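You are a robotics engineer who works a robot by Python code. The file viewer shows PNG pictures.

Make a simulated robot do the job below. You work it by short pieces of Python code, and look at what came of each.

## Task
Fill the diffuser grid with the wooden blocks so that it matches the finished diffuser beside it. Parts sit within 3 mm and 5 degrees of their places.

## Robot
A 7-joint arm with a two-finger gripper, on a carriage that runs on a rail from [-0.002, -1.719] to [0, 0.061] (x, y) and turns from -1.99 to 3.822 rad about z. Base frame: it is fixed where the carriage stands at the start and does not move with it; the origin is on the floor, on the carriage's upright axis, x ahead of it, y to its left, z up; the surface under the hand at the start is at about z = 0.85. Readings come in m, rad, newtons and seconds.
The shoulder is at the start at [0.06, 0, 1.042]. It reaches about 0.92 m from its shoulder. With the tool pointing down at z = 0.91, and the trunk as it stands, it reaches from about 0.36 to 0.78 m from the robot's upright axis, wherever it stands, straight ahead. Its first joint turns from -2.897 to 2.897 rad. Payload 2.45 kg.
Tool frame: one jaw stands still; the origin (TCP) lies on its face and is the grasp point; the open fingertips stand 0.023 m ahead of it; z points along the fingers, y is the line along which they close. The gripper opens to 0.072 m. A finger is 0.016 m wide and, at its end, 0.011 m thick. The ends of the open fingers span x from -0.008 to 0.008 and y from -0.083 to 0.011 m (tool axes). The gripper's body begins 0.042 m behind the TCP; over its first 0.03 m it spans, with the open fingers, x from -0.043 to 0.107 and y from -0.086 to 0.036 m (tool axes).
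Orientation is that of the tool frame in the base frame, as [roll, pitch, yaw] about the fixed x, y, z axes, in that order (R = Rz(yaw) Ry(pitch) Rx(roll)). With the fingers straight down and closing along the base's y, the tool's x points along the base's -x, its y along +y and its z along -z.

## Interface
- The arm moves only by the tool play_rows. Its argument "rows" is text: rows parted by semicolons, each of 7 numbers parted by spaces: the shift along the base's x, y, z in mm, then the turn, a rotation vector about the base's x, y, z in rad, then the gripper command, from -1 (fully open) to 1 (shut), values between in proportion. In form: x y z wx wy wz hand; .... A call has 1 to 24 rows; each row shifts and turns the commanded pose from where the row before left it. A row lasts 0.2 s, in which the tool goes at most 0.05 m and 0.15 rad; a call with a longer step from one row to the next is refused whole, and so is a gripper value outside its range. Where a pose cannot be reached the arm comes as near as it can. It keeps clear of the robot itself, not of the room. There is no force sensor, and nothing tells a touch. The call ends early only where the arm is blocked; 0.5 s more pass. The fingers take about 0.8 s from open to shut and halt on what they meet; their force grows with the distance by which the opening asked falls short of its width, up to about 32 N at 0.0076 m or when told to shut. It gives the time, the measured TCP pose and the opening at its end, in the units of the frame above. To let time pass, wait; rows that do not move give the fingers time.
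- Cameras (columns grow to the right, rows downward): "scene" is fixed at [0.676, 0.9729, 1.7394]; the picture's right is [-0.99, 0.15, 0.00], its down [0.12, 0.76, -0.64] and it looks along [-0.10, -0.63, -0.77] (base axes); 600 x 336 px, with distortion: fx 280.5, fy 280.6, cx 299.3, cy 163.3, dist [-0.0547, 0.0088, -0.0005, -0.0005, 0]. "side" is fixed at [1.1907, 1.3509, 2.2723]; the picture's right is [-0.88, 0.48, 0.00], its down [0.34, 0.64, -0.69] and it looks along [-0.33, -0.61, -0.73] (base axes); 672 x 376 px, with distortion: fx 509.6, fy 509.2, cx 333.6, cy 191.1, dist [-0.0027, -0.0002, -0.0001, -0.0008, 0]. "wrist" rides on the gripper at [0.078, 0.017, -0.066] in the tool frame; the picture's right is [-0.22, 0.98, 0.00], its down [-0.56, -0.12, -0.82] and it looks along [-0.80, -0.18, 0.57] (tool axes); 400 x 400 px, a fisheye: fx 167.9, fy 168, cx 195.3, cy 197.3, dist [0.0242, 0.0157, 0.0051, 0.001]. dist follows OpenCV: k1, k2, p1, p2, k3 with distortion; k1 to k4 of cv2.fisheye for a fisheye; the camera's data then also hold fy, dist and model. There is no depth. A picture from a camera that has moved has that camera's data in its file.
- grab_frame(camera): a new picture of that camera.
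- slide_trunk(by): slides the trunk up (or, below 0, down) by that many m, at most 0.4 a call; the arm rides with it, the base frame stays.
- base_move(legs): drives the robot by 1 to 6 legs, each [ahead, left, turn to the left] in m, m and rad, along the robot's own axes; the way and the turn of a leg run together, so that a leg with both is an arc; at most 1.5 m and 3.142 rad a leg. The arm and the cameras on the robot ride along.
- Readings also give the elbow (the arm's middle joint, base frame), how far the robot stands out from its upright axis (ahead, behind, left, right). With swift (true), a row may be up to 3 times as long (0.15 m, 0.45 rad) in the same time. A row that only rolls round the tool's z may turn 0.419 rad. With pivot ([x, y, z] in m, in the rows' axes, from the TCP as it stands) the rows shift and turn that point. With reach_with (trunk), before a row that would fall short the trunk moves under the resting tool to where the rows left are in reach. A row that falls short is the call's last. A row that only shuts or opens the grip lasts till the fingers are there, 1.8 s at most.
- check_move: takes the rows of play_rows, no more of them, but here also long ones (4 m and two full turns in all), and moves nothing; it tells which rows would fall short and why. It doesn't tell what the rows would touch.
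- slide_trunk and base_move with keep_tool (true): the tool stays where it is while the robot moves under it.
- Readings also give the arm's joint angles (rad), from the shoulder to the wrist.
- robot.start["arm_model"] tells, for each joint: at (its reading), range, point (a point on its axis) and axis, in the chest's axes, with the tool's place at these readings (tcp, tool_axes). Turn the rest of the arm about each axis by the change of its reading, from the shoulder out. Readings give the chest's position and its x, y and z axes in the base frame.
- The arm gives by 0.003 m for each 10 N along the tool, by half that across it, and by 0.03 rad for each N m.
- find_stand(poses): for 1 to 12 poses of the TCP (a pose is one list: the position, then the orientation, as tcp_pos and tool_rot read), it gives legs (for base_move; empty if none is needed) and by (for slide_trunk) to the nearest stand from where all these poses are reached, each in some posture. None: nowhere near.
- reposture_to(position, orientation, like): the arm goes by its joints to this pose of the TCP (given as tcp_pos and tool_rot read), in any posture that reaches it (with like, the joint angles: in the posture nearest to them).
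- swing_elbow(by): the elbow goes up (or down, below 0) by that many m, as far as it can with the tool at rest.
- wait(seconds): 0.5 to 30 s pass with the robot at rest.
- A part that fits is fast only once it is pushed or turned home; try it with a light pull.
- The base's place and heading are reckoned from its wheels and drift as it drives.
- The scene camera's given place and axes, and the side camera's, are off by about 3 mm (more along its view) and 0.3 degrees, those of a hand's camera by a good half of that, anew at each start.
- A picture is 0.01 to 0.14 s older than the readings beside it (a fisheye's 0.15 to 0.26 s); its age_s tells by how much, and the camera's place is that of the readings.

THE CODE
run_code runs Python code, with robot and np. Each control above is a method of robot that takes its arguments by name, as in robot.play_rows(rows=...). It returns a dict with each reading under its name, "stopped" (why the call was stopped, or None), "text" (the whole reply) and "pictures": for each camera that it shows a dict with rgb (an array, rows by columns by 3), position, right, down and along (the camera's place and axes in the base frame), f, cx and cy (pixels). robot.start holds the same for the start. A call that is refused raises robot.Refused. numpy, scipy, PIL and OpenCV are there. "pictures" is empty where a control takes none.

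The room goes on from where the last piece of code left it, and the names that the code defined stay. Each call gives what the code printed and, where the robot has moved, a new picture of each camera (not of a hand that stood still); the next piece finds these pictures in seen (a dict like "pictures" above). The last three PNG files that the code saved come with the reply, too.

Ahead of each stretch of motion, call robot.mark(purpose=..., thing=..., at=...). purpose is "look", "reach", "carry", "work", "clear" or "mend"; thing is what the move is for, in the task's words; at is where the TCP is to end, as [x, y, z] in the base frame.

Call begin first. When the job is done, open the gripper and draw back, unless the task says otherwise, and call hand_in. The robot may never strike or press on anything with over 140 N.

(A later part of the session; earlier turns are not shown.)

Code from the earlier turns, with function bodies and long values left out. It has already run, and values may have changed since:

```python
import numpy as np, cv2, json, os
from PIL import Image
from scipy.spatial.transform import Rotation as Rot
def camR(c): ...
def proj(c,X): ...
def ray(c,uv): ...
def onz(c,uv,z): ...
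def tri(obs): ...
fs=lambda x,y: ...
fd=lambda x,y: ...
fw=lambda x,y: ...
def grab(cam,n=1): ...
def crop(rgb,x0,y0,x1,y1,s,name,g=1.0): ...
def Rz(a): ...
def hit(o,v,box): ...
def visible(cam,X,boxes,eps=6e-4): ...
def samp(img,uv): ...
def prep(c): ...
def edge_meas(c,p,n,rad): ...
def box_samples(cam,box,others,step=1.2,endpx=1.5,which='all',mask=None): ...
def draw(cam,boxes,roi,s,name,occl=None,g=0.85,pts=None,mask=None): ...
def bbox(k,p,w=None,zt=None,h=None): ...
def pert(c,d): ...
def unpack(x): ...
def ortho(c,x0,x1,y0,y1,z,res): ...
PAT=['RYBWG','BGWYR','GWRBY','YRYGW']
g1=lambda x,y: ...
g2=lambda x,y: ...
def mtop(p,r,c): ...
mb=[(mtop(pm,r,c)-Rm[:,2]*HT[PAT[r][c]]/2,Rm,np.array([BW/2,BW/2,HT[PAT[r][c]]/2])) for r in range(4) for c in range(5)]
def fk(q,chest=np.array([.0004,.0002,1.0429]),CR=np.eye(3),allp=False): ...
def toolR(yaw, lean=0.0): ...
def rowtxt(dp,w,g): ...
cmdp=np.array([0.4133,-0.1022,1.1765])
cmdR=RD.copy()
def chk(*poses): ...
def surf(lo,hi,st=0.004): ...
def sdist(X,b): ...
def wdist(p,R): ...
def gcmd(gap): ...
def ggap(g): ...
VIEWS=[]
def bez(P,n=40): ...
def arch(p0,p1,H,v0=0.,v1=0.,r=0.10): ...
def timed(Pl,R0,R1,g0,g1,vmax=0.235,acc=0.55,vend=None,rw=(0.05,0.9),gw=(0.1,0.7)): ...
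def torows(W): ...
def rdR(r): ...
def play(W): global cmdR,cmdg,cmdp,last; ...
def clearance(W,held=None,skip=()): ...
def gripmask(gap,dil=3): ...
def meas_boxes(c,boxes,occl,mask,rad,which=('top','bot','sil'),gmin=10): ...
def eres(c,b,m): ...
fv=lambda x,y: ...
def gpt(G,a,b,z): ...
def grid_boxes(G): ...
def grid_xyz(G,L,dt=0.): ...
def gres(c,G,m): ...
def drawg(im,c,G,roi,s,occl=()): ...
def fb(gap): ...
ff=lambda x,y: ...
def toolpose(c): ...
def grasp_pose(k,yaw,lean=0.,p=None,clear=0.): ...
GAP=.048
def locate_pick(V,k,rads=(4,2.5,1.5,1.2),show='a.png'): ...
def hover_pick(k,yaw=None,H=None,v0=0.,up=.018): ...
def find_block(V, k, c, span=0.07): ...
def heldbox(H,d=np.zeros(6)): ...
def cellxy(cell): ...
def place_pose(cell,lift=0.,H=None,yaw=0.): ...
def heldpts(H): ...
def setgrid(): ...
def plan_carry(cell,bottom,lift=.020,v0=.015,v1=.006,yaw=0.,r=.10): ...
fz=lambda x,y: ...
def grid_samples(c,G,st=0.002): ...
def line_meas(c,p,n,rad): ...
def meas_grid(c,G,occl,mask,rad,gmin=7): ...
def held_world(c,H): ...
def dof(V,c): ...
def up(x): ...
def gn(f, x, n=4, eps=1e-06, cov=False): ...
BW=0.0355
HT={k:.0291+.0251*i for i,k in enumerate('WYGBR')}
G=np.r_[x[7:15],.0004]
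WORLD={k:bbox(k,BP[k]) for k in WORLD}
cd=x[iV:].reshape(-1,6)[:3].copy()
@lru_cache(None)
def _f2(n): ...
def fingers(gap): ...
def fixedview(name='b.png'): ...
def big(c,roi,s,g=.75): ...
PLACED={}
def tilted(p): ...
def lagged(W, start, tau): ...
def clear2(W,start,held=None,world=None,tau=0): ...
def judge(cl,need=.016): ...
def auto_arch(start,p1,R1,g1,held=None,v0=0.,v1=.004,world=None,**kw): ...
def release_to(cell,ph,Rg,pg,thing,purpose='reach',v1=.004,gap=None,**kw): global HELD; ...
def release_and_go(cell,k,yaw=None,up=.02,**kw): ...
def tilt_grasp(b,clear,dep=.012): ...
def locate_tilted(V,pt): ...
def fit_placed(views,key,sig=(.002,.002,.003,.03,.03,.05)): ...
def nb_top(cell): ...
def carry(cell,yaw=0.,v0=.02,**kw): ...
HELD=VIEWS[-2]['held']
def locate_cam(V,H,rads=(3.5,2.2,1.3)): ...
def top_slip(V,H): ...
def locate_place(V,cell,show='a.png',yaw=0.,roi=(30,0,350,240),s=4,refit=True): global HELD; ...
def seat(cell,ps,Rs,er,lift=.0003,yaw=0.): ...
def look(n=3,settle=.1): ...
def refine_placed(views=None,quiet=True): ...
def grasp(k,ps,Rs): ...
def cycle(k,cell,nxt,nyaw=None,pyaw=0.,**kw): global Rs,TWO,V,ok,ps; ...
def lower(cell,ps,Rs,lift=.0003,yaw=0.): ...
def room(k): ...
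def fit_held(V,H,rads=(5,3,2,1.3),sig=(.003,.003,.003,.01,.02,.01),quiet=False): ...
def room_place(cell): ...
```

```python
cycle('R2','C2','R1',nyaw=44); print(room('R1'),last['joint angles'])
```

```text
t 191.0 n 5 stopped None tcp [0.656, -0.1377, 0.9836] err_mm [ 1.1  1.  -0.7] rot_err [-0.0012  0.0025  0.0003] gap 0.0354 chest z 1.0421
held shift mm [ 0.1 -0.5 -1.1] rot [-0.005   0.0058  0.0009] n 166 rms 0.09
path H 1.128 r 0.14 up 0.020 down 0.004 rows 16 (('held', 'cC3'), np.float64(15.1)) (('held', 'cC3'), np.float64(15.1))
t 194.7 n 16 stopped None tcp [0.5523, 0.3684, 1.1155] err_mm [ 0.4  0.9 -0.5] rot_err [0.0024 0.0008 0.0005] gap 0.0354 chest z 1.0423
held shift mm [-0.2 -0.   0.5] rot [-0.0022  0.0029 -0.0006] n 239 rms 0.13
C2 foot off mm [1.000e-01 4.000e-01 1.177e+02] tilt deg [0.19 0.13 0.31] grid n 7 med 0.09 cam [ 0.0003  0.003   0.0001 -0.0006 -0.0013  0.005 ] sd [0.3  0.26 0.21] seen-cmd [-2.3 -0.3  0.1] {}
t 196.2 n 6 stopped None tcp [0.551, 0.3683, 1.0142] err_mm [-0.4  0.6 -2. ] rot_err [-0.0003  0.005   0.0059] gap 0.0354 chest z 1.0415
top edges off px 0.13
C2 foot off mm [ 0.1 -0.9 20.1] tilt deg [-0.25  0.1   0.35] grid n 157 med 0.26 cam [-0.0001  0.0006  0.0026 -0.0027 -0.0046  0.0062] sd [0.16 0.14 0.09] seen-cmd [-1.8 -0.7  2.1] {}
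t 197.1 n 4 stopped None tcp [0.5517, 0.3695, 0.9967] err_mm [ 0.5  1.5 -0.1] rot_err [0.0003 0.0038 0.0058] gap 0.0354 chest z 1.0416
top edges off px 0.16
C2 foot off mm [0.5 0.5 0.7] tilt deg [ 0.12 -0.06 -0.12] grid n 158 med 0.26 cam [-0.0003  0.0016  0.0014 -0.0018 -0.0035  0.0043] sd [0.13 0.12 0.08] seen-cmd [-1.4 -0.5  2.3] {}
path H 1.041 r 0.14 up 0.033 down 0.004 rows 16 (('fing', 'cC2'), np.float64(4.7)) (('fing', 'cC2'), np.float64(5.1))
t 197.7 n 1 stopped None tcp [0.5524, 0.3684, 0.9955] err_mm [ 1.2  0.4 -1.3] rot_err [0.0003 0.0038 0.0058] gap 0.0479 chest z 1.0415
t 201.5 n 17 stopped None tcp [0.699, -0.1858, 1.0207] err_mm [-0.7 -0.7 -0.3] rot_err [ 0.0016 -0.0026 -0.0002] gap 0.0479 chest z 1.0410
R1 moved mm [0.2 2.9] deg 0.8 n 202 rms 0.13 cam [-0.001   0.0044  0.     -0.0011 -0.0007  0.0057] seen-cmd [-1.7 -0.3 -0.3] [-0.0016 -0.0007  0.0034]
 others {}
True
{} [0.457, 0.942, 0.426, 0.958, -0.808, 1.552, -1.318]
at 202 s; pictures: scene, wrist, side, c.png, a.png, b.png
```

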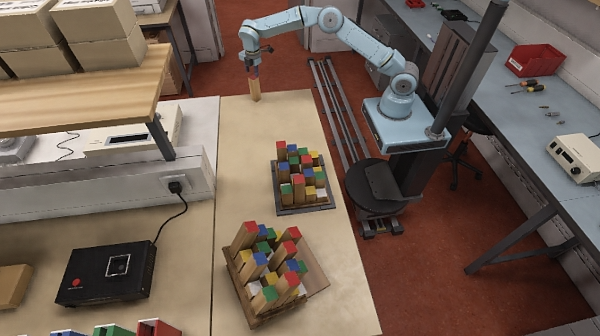

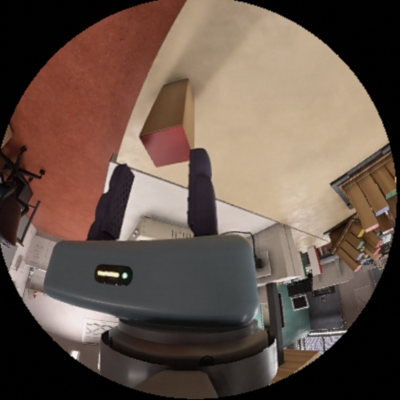

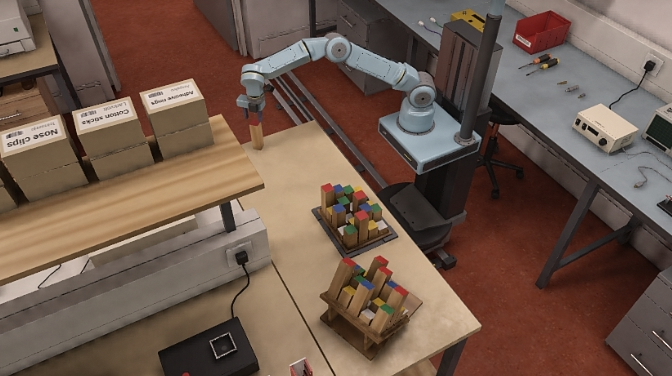

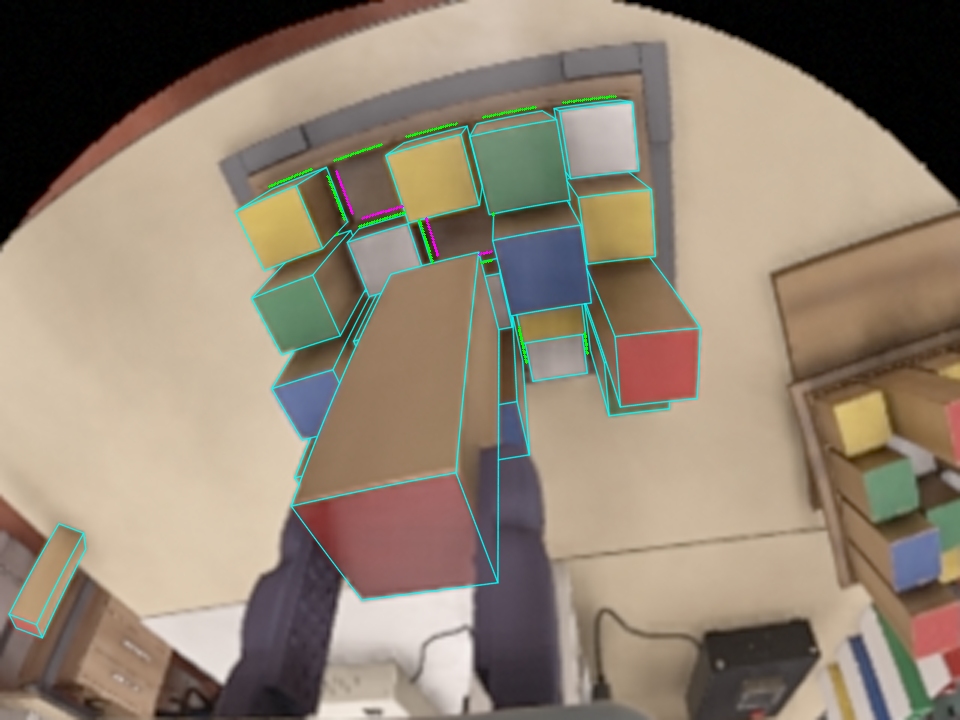

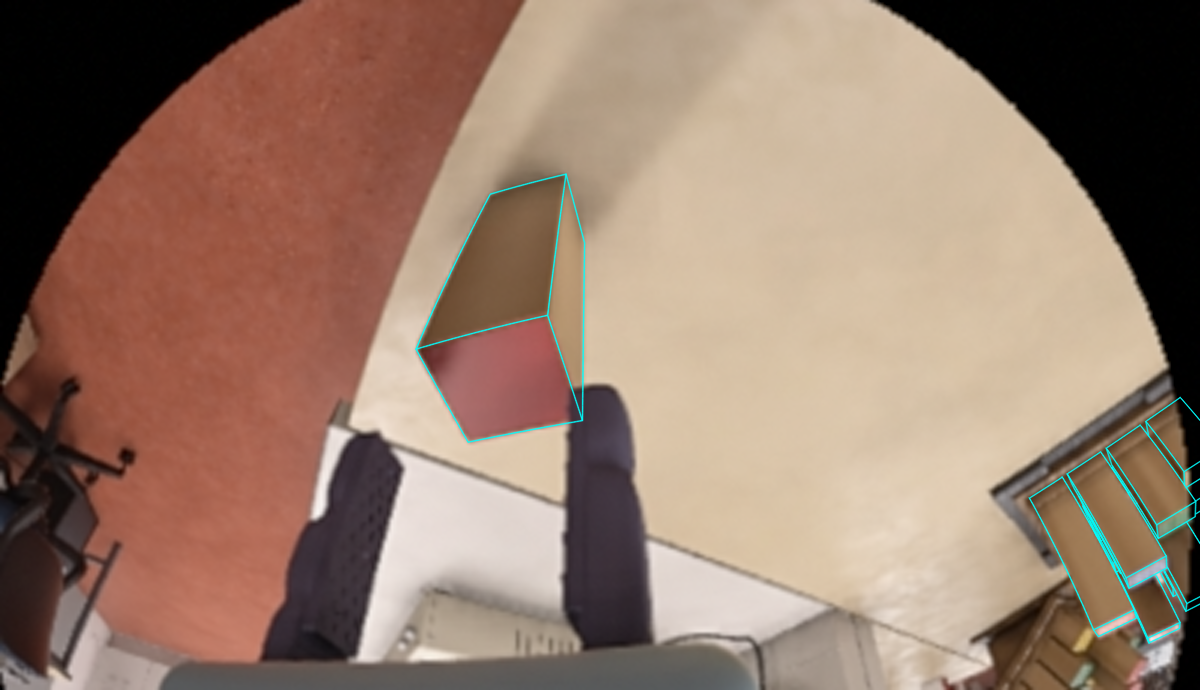

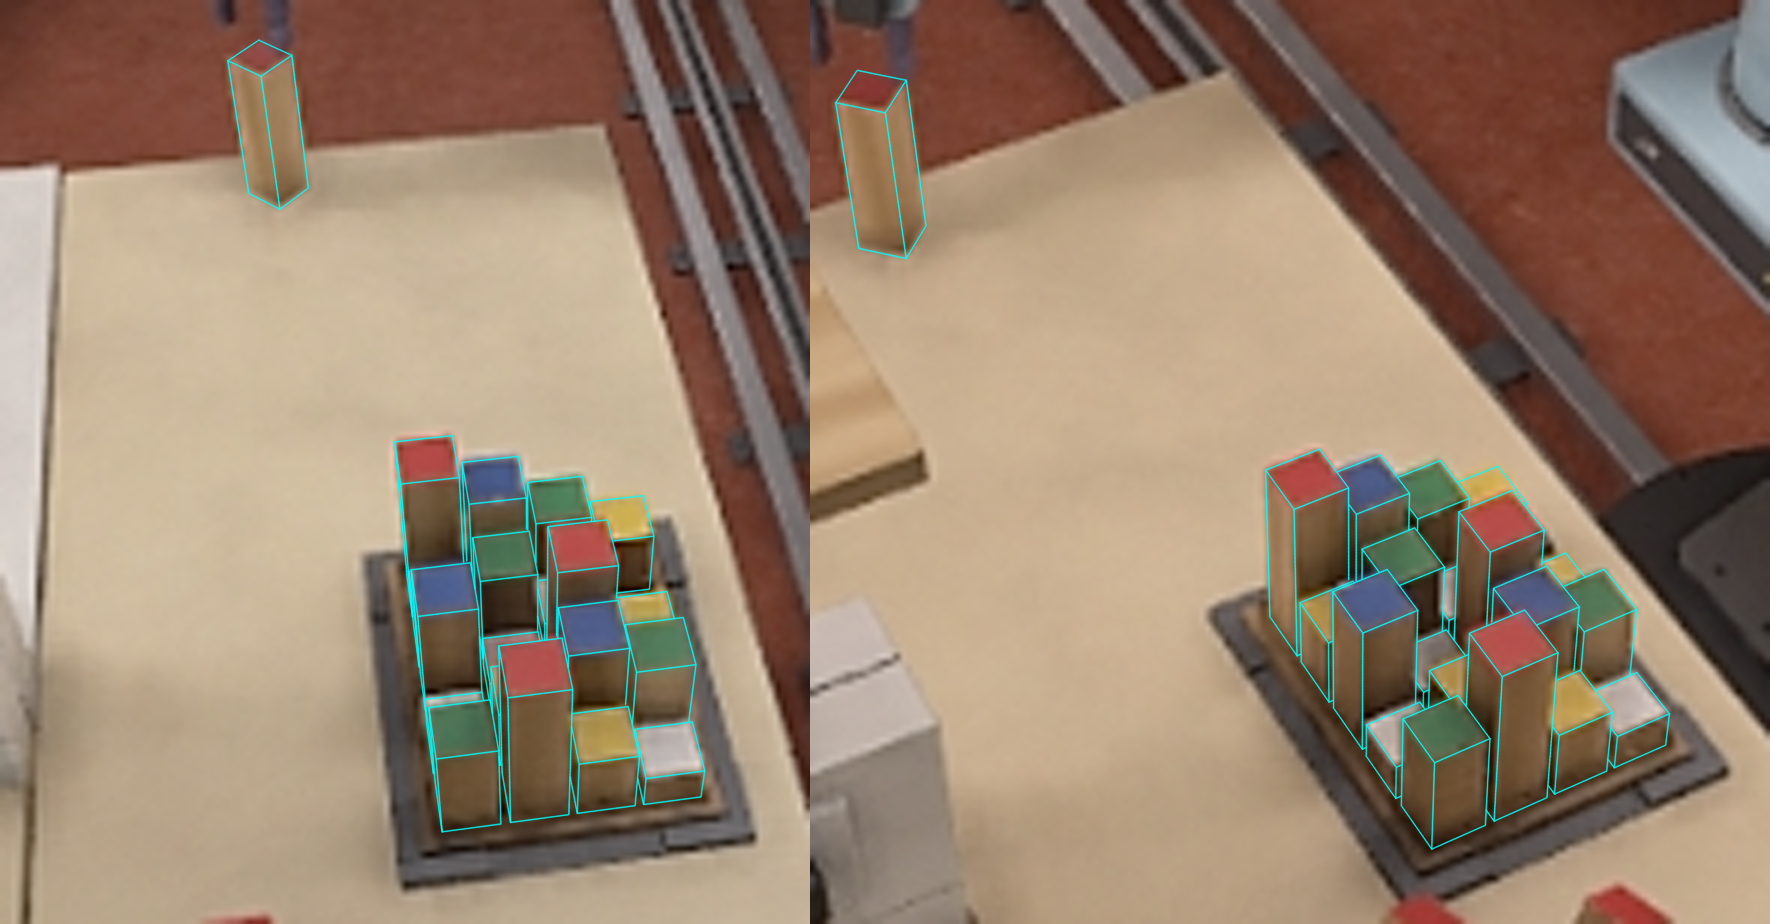

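```python
cycle('R1','D1',None)
h=HELD; b=(np.r_[cellxy('D1'),G[4]+h['h'][2]],Rz(G[2]),h['h'])
p0=cmdp.copy(); p1=p0+cmdR[:,1]*.004+[0,0,.007]; pe=np.array([.495,.325,1.18])
Pl=np.vstack([p1,bez([p1+[0,0,.05],p1+[0,0,.11],pe])])
Wp=[(p1,cmdR,gcmd(GAP))]+timed(Pl,cmdR,cmdR,gcmd(GAP),-1.,gw=(.35,.9))
Wp=[(w[0],w[1],gcmd(GAP) if w[0][2]<p0[2]+.075 else w[2]) for w in Wp]
print(robot.check_move(rows=torows(Wp)[0])['text'])
robot.mark(purpose='clear',thing='red wooden block',at=pe.tolist())
r=play([(p0,cmdR,gcmd(GAP))]); assert r['finger_gap']>.043
WORLD['cD1']=b; PLACED['cD1']='R1'; HELD=None
play(Wp)
V=look(4); c,txt=locate_cam(V,None); print(txt); VIEWS.append(dict(V=V,c=c,world=dict(WORLD),held=None))
draw(c,list(WORLD.values()),(90,20,290,200),7,'a.png',g=.7); fixedview()
```

```text
t 203.4 n 5 stopped None tcp [0.7017, -0.1854, 0.9835] err_mm [-0.8  0.6 -0.9] rot_err [-0.002  -0.0012 -0.0014] gap 0.0351 chest z 1.0402
held shift mm [ 0.2 -0.4 -0.4] rot [-0.0086  0.0038 -0.0009] n 225 rms 0.11
path H 1.154 r 0.14 up 0.020 down 0.004 rows 17 (('held', 'cC2'), np.float64(18.1)) (('held', 'cC2'), np.float64(18.1))
t 207.4 n 17 stopped None tcp [0.5103, 0.3278, 1.1402] err_mm [-0.8  1.1 -1.5] rot_err [-0.002  -0.0002  0.0023] gap 0.0351 chest z 1.0420
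held shift mm [0.  0.  0.1] rot [-0.0024  0.0032 -0.001 ] n 243 rms 0.11
D1 foot off mm [ -0.   -0.4 143.3] tilt deg [-0.08  0.18  0.52] grid n 1 med 0.00 cam [-0.0006  0.0027  0.0002  0.0004 -0.0012  0.0045] sd [0.35 0.34 0.3 ] seen-cmd [-2.2 -0.4  0.1] {}
t 209.3 n 7 stopped None tcp [0.5101, 0.3279, 1.0145] err_mm [-0.6  1.  -1.9] rot_err [-0.0035  0.0039  0.0042] gap 0.0351 chest z 1.0424
top edges off px 0.18
D1 foot off mm [ 0.2 -0.1 16.8] tilt deg [-0.05  0.14 -0.02] grid n 225 med 0.41 cam [ 0.0002  0.0008 -0.0004  0.0003 -0.0017  0.0048] sd [0.18 0.19 0.15] seen-cmd [-1.4 -0.5 -1.1] {'cC2': 0.7}
t 210.5 n 4 stopped None tcp [0.5105, 0.3269, 0.9986] err_mm [ 0.3 -0.  -1.2] rot_err [-0.0023  0.0024  0.0019] gap 0.0351 chest z 1.0424
top edges off px 0.17
D1 foot off mm [-0.2 -0.1  0.3] tilt deg [0.06 0.05 0.04] grid n 221 med 0.41 cam [ 0.0003  0.0013 -0.0005  0.0001 -0.0007  0.005 ] sd [0.16 0.17 0.13] seen-cmd [-1.5 -0.7 -0.9] {}
every row is in reach
t 211.0 n 1 stopped None tcp [0.5106, 0.3271, 0.9986] err_mm [ 0.4  0.2 -1.2] rot_err [-0.0033  0.0044  0.0029] gap 0.0479 chest z 1.0424
t 212.9 n 7 stopped None tcp [0.4943, 0.3253, 1.1796] err_mm [-0.7  0.3 -0.4] rot_err [-0.0013 -0.0017 -0.0001] gap 0.0716 chest z 1.0424
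grid n 1 med 0.00 cam [-0.0001  0.002   0.0005 -0.0013 -0.0019  0.0058] sd [0.36 0.36 0.32] seen-cmd [-2.4 -0.1  0.3] {}
at 213 s; pictures: scene, wrist, side, c.png, a.png, b.png
```

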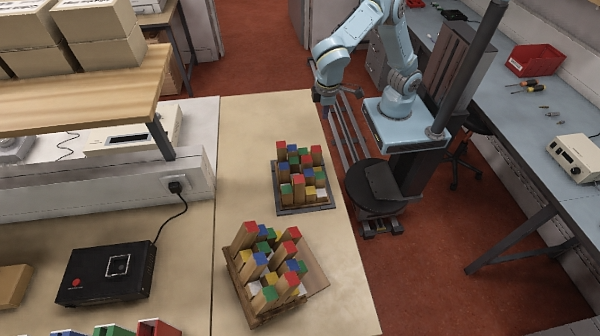

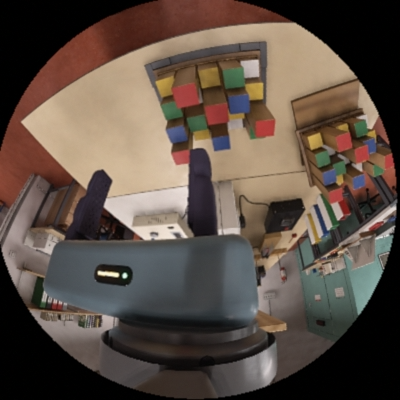

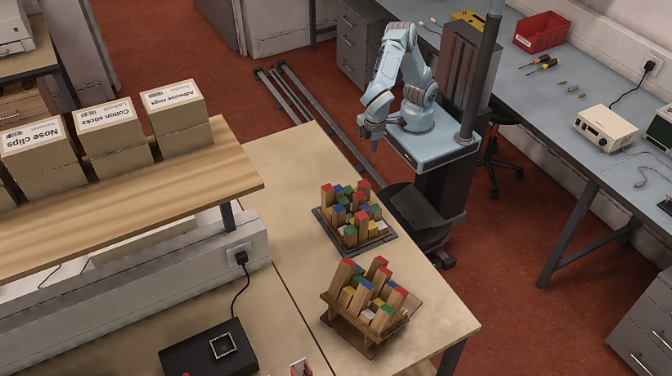

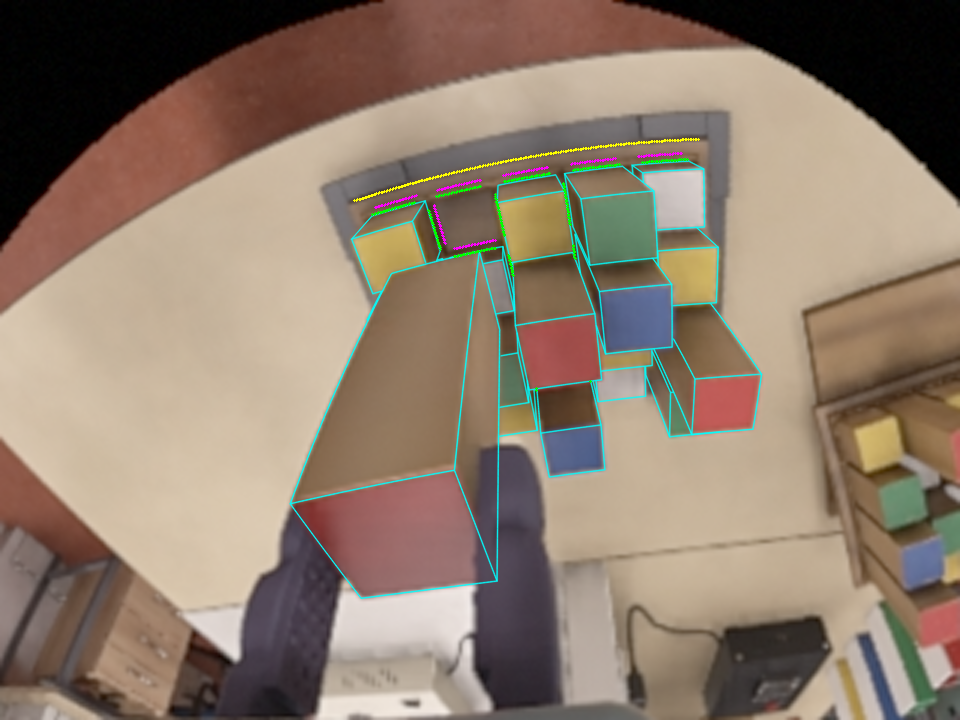

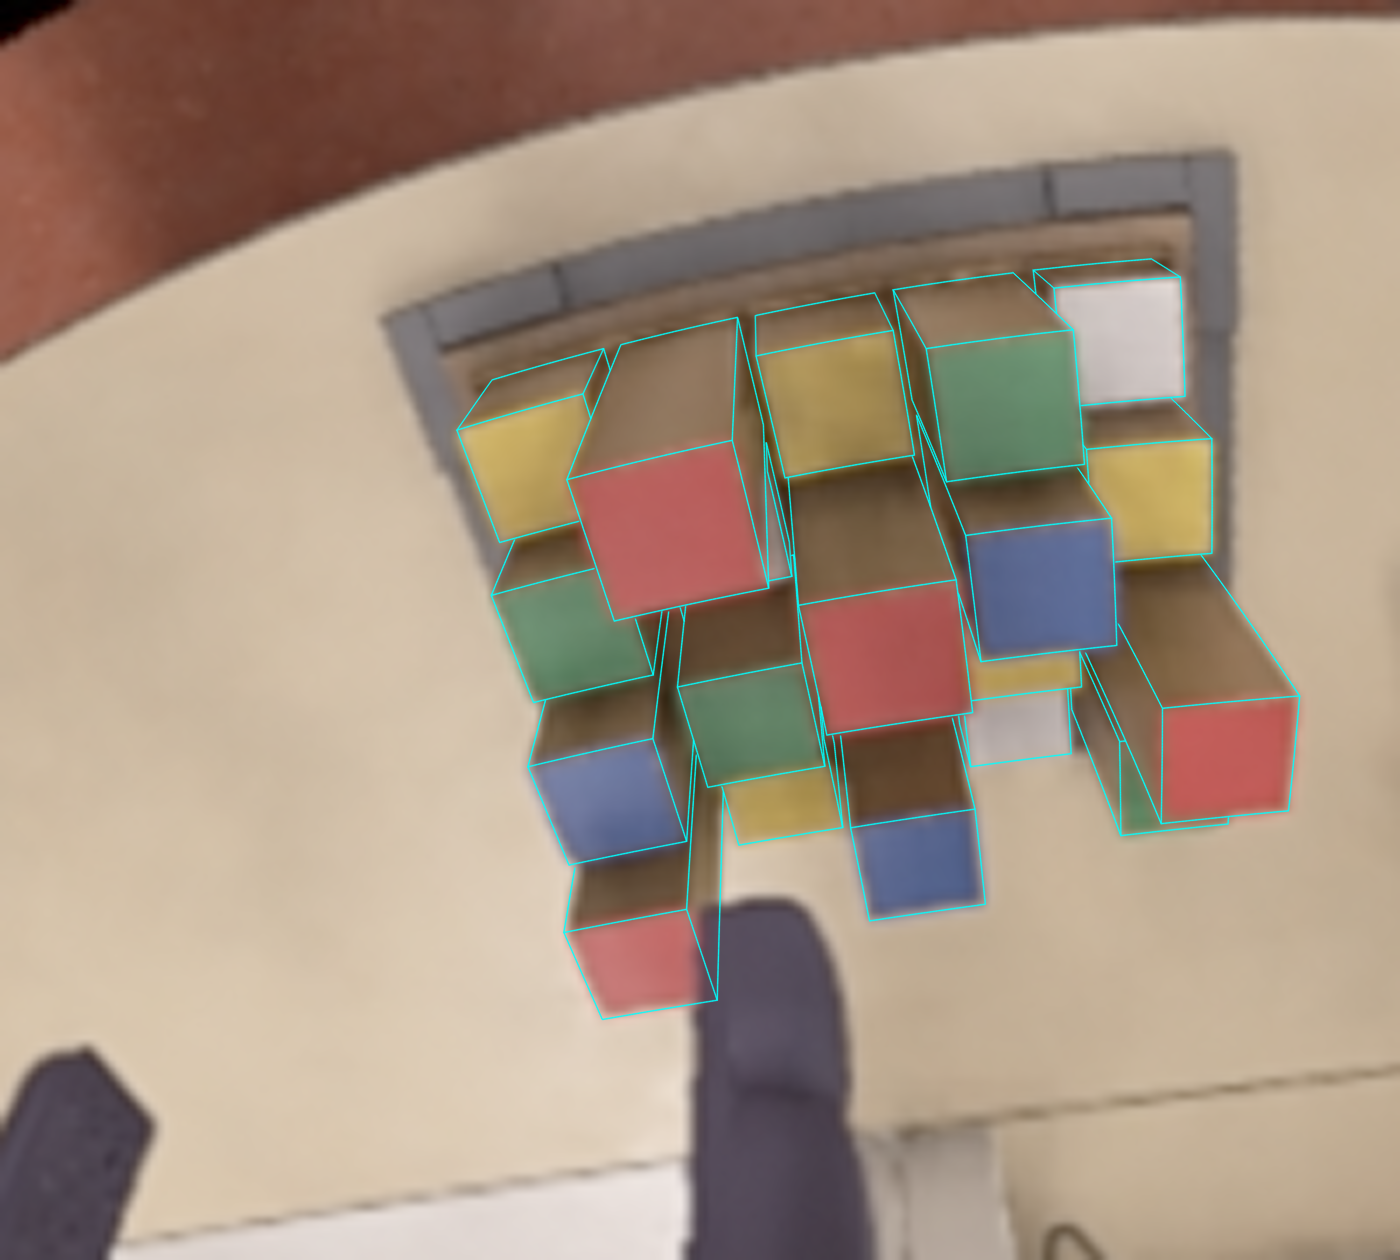

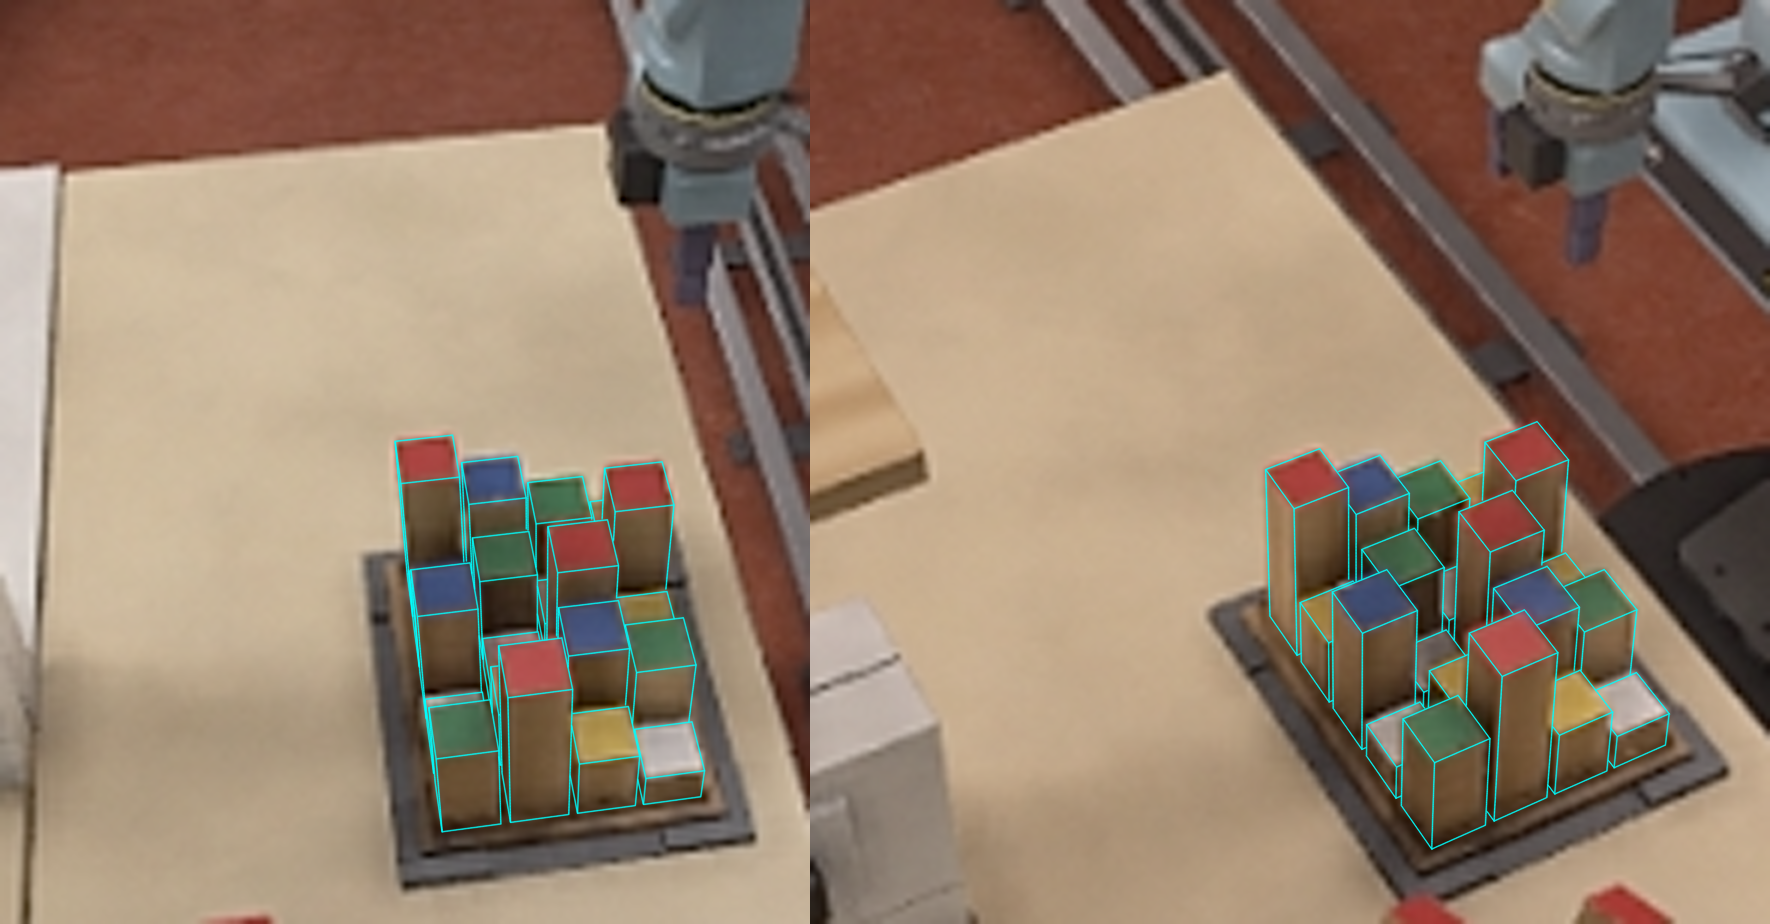

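```python
Sf=pert(prep(grab('scene',4)),cd[0]); Df=pert(prep(grab('side',4)),cd[1])
worst=[]
for r_ in 'ABCD':
    for j in range(5):
        key='c%s%d'%(r_,j); kk=PLACED[key]; assert kk[0]==PAT['ABCD'.index(r_)][j]
        h=np.array([BW/2,BW/2,HT[kk[0]]/2]); b0=(np.r_[cellxy(key[1:]),G[4]+h[2]],Rz(G[2]),h); d=np.zeros(6)
        bx=lambda d:(b0[0]+d[:3],Rot.from_rotvec(d[3:]).as_matrix()@b0[1],h)
        for rad in(2.5,1.3):
            Ms=[]
            vs=[v for v in VIEWS if key in v['world'] and (v['held'] or v is VIEWS[-1])][-10:]
            for c,wd,H,mk in [(v['c'],v['world'],v['held'],gripmask(v['V']['gap'])) for v in vs]+[(Sf,WORLD,None,None),(Df,WORLD,None,None)]:
                oc={q:b for q,b in wd.items() if q!=key and q in PLACED}; oc.update(grid_boxes(G))
                if H: oc['h']=held_world(c,H)
                m=meas_boxes(c,{0:bx(d)},oc,mk,rad if mk is not None else 1.2,which=('top','sil')).get(0)
                if m: Ms.append((c,m))
            d=gn(lambda d:(np.concatenate([eres(c,bx(d),m) for c,m in Ms]),d/np.array([.003]*3+[.05]*3)),d,3)
        worst.append((np.linalg.norm(d[:3])*1000,np.degrees(np.linalg.norm(d[3:])))); print(key[1:],kk[0],(d[:3]*1000).round(1),np.degrees(d[3:]).round(1),len(Ms))
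print(np.max(worst,0))
Image.fromarray(np.hstack([draw(Sf,mb,(215,130,345,335),5,None,g=.75),draw(Df,mb,(300,170,430,375),5,None,g=.75)])).save('a.png')
crop(VIEWS[-1]['V']['img'],140,35,400,205,6,'b.png',.7)
```

```text
A0 R [ 0.4 -0.5 -0.3] [-0.2 -0.4 -2.3] 8
A1 Y [-0.  -1.2  0.1] [-2.6  0.4 -0.9] 4
A2 B [-0.6 -0.4  0. ] [-0.2  0.6  0.6] 12
A3 W [-0.1 -0.2  0.6] [1.1 2.6 1.3] 9
A4 G [ 0.2  0.7 -0.1] [ 0.4 -0.6  0.2] 12
B0 B [ 0.7 -0.4 -0.1] [-0.1  0.2 -0.4] 11
B1 G [-1.1  0.1  0.2] [0.1 1.1 0.2] 7
B2 W [-0.  -0.3  0.5] [ 0.1 -0.8 -0.1] 6
B3 Y [ 0.   0.5 -0. ] [ 1.2 -0.4 -0.6] 8
B4 R [-0.1  0.   0.1] [ 0.2 -1.   0.9] 12
C0 G [ 0.2 -0.2 -0.2] [-0.3 -0.3 -0.2] 6
C1 W [ 0.3 -0.5  0.7] [-0.5 -0.4  0. ] 11
C2 R [ 0.4  0.9 -0.3] [ 0.3  0.5 -0.6] 6
C3 B [ 1.2  1.  -0.2] [ 0.7 -1.   0.2] 12
C4 Y [ 0.  -0.4  0.3] [-0.6 -1.3 -0.2] 11
D0 Y [ 0.  -0.3  0.1] [-1.  -0.6 -0.1] 10
D1 R [ 1.1 -0.4 -0.2] [-0.1 -1.  -0.4] 3
D2 Y [ 0.5 -0.1  0.3] [ 0.7 -0.1  0.3] 12
D3 G [ 0.6 -0.1 -0.1] [ 0.5 -0.   0.4] 12
D4 W [ 0.5 -0.2  0.3] [ 0.1 -1.4 -0. ] 10
[1.56080064 3.04903068]
at 213 s; pictures: a.png, b.png
```

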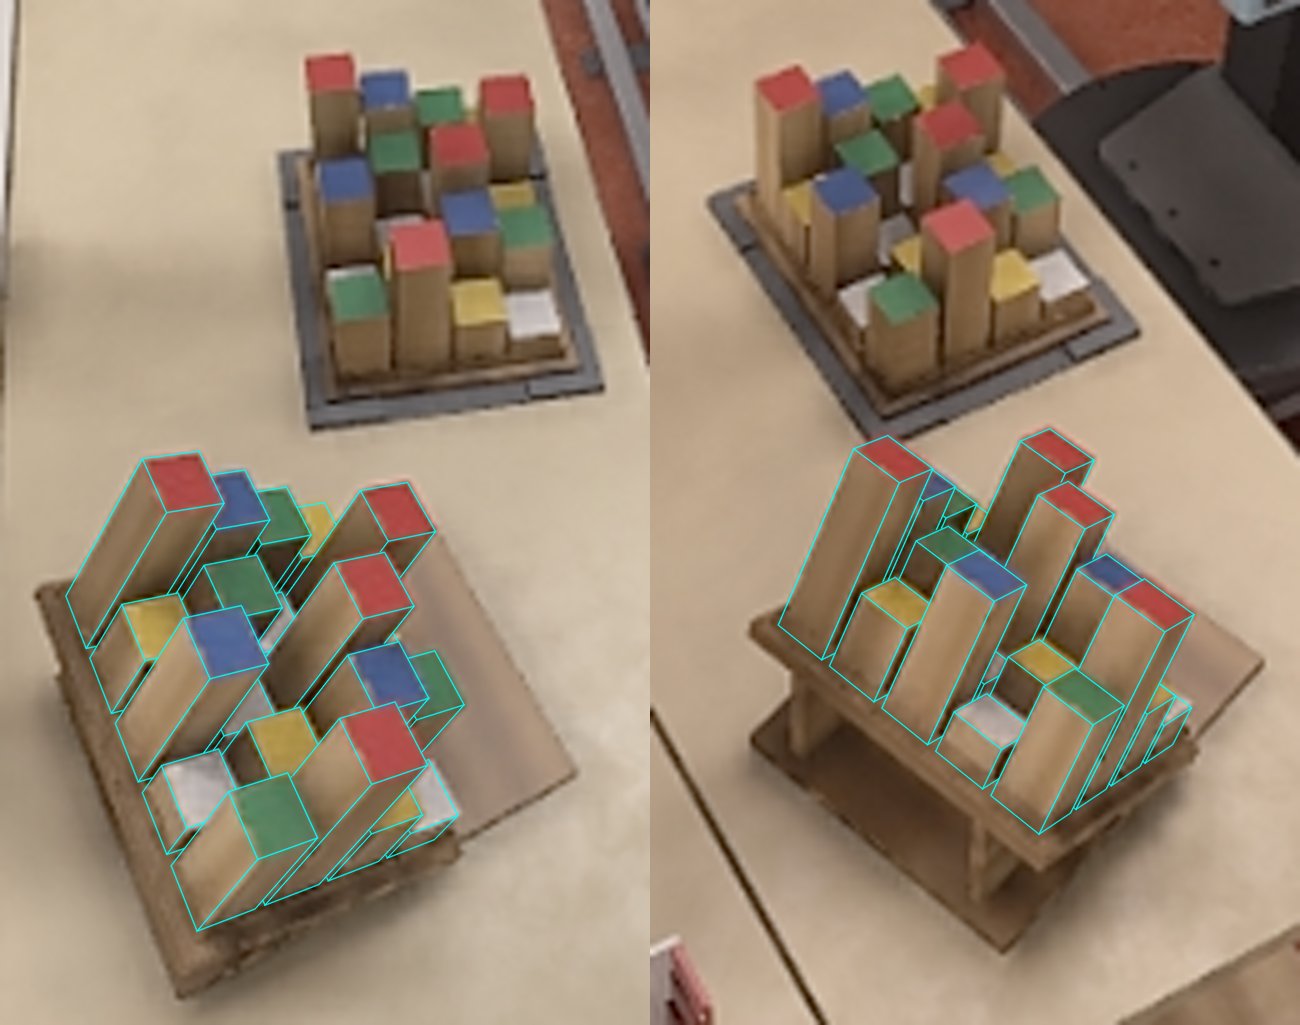

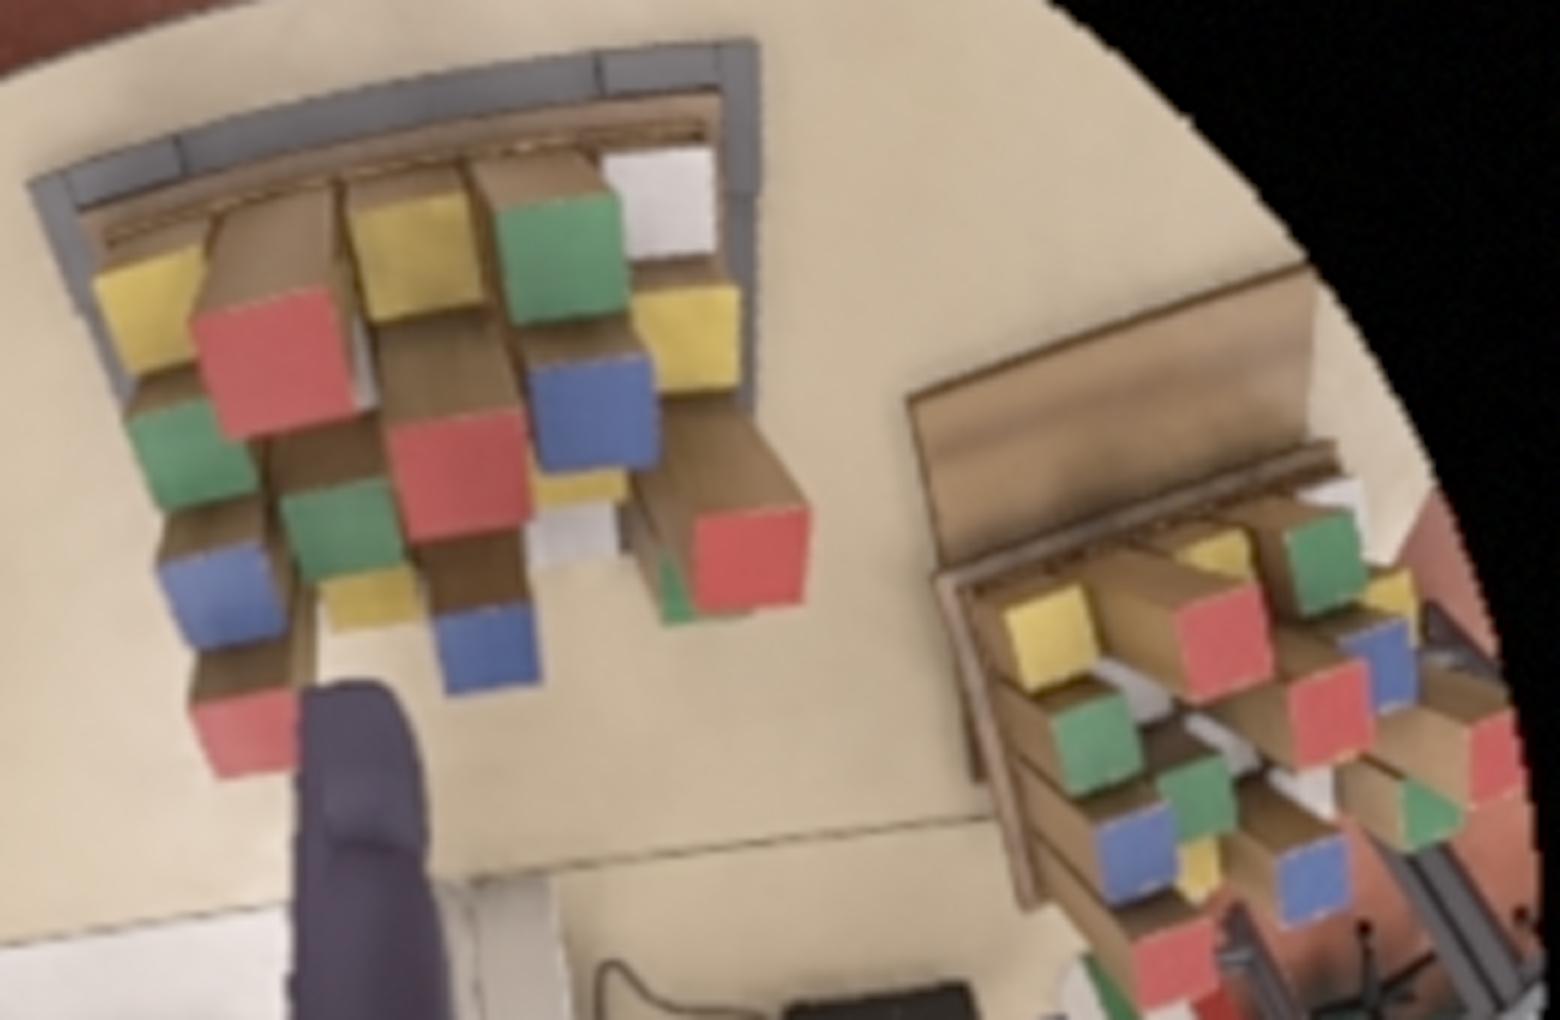

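Request:
hand_in()

```text
Handed in.
```

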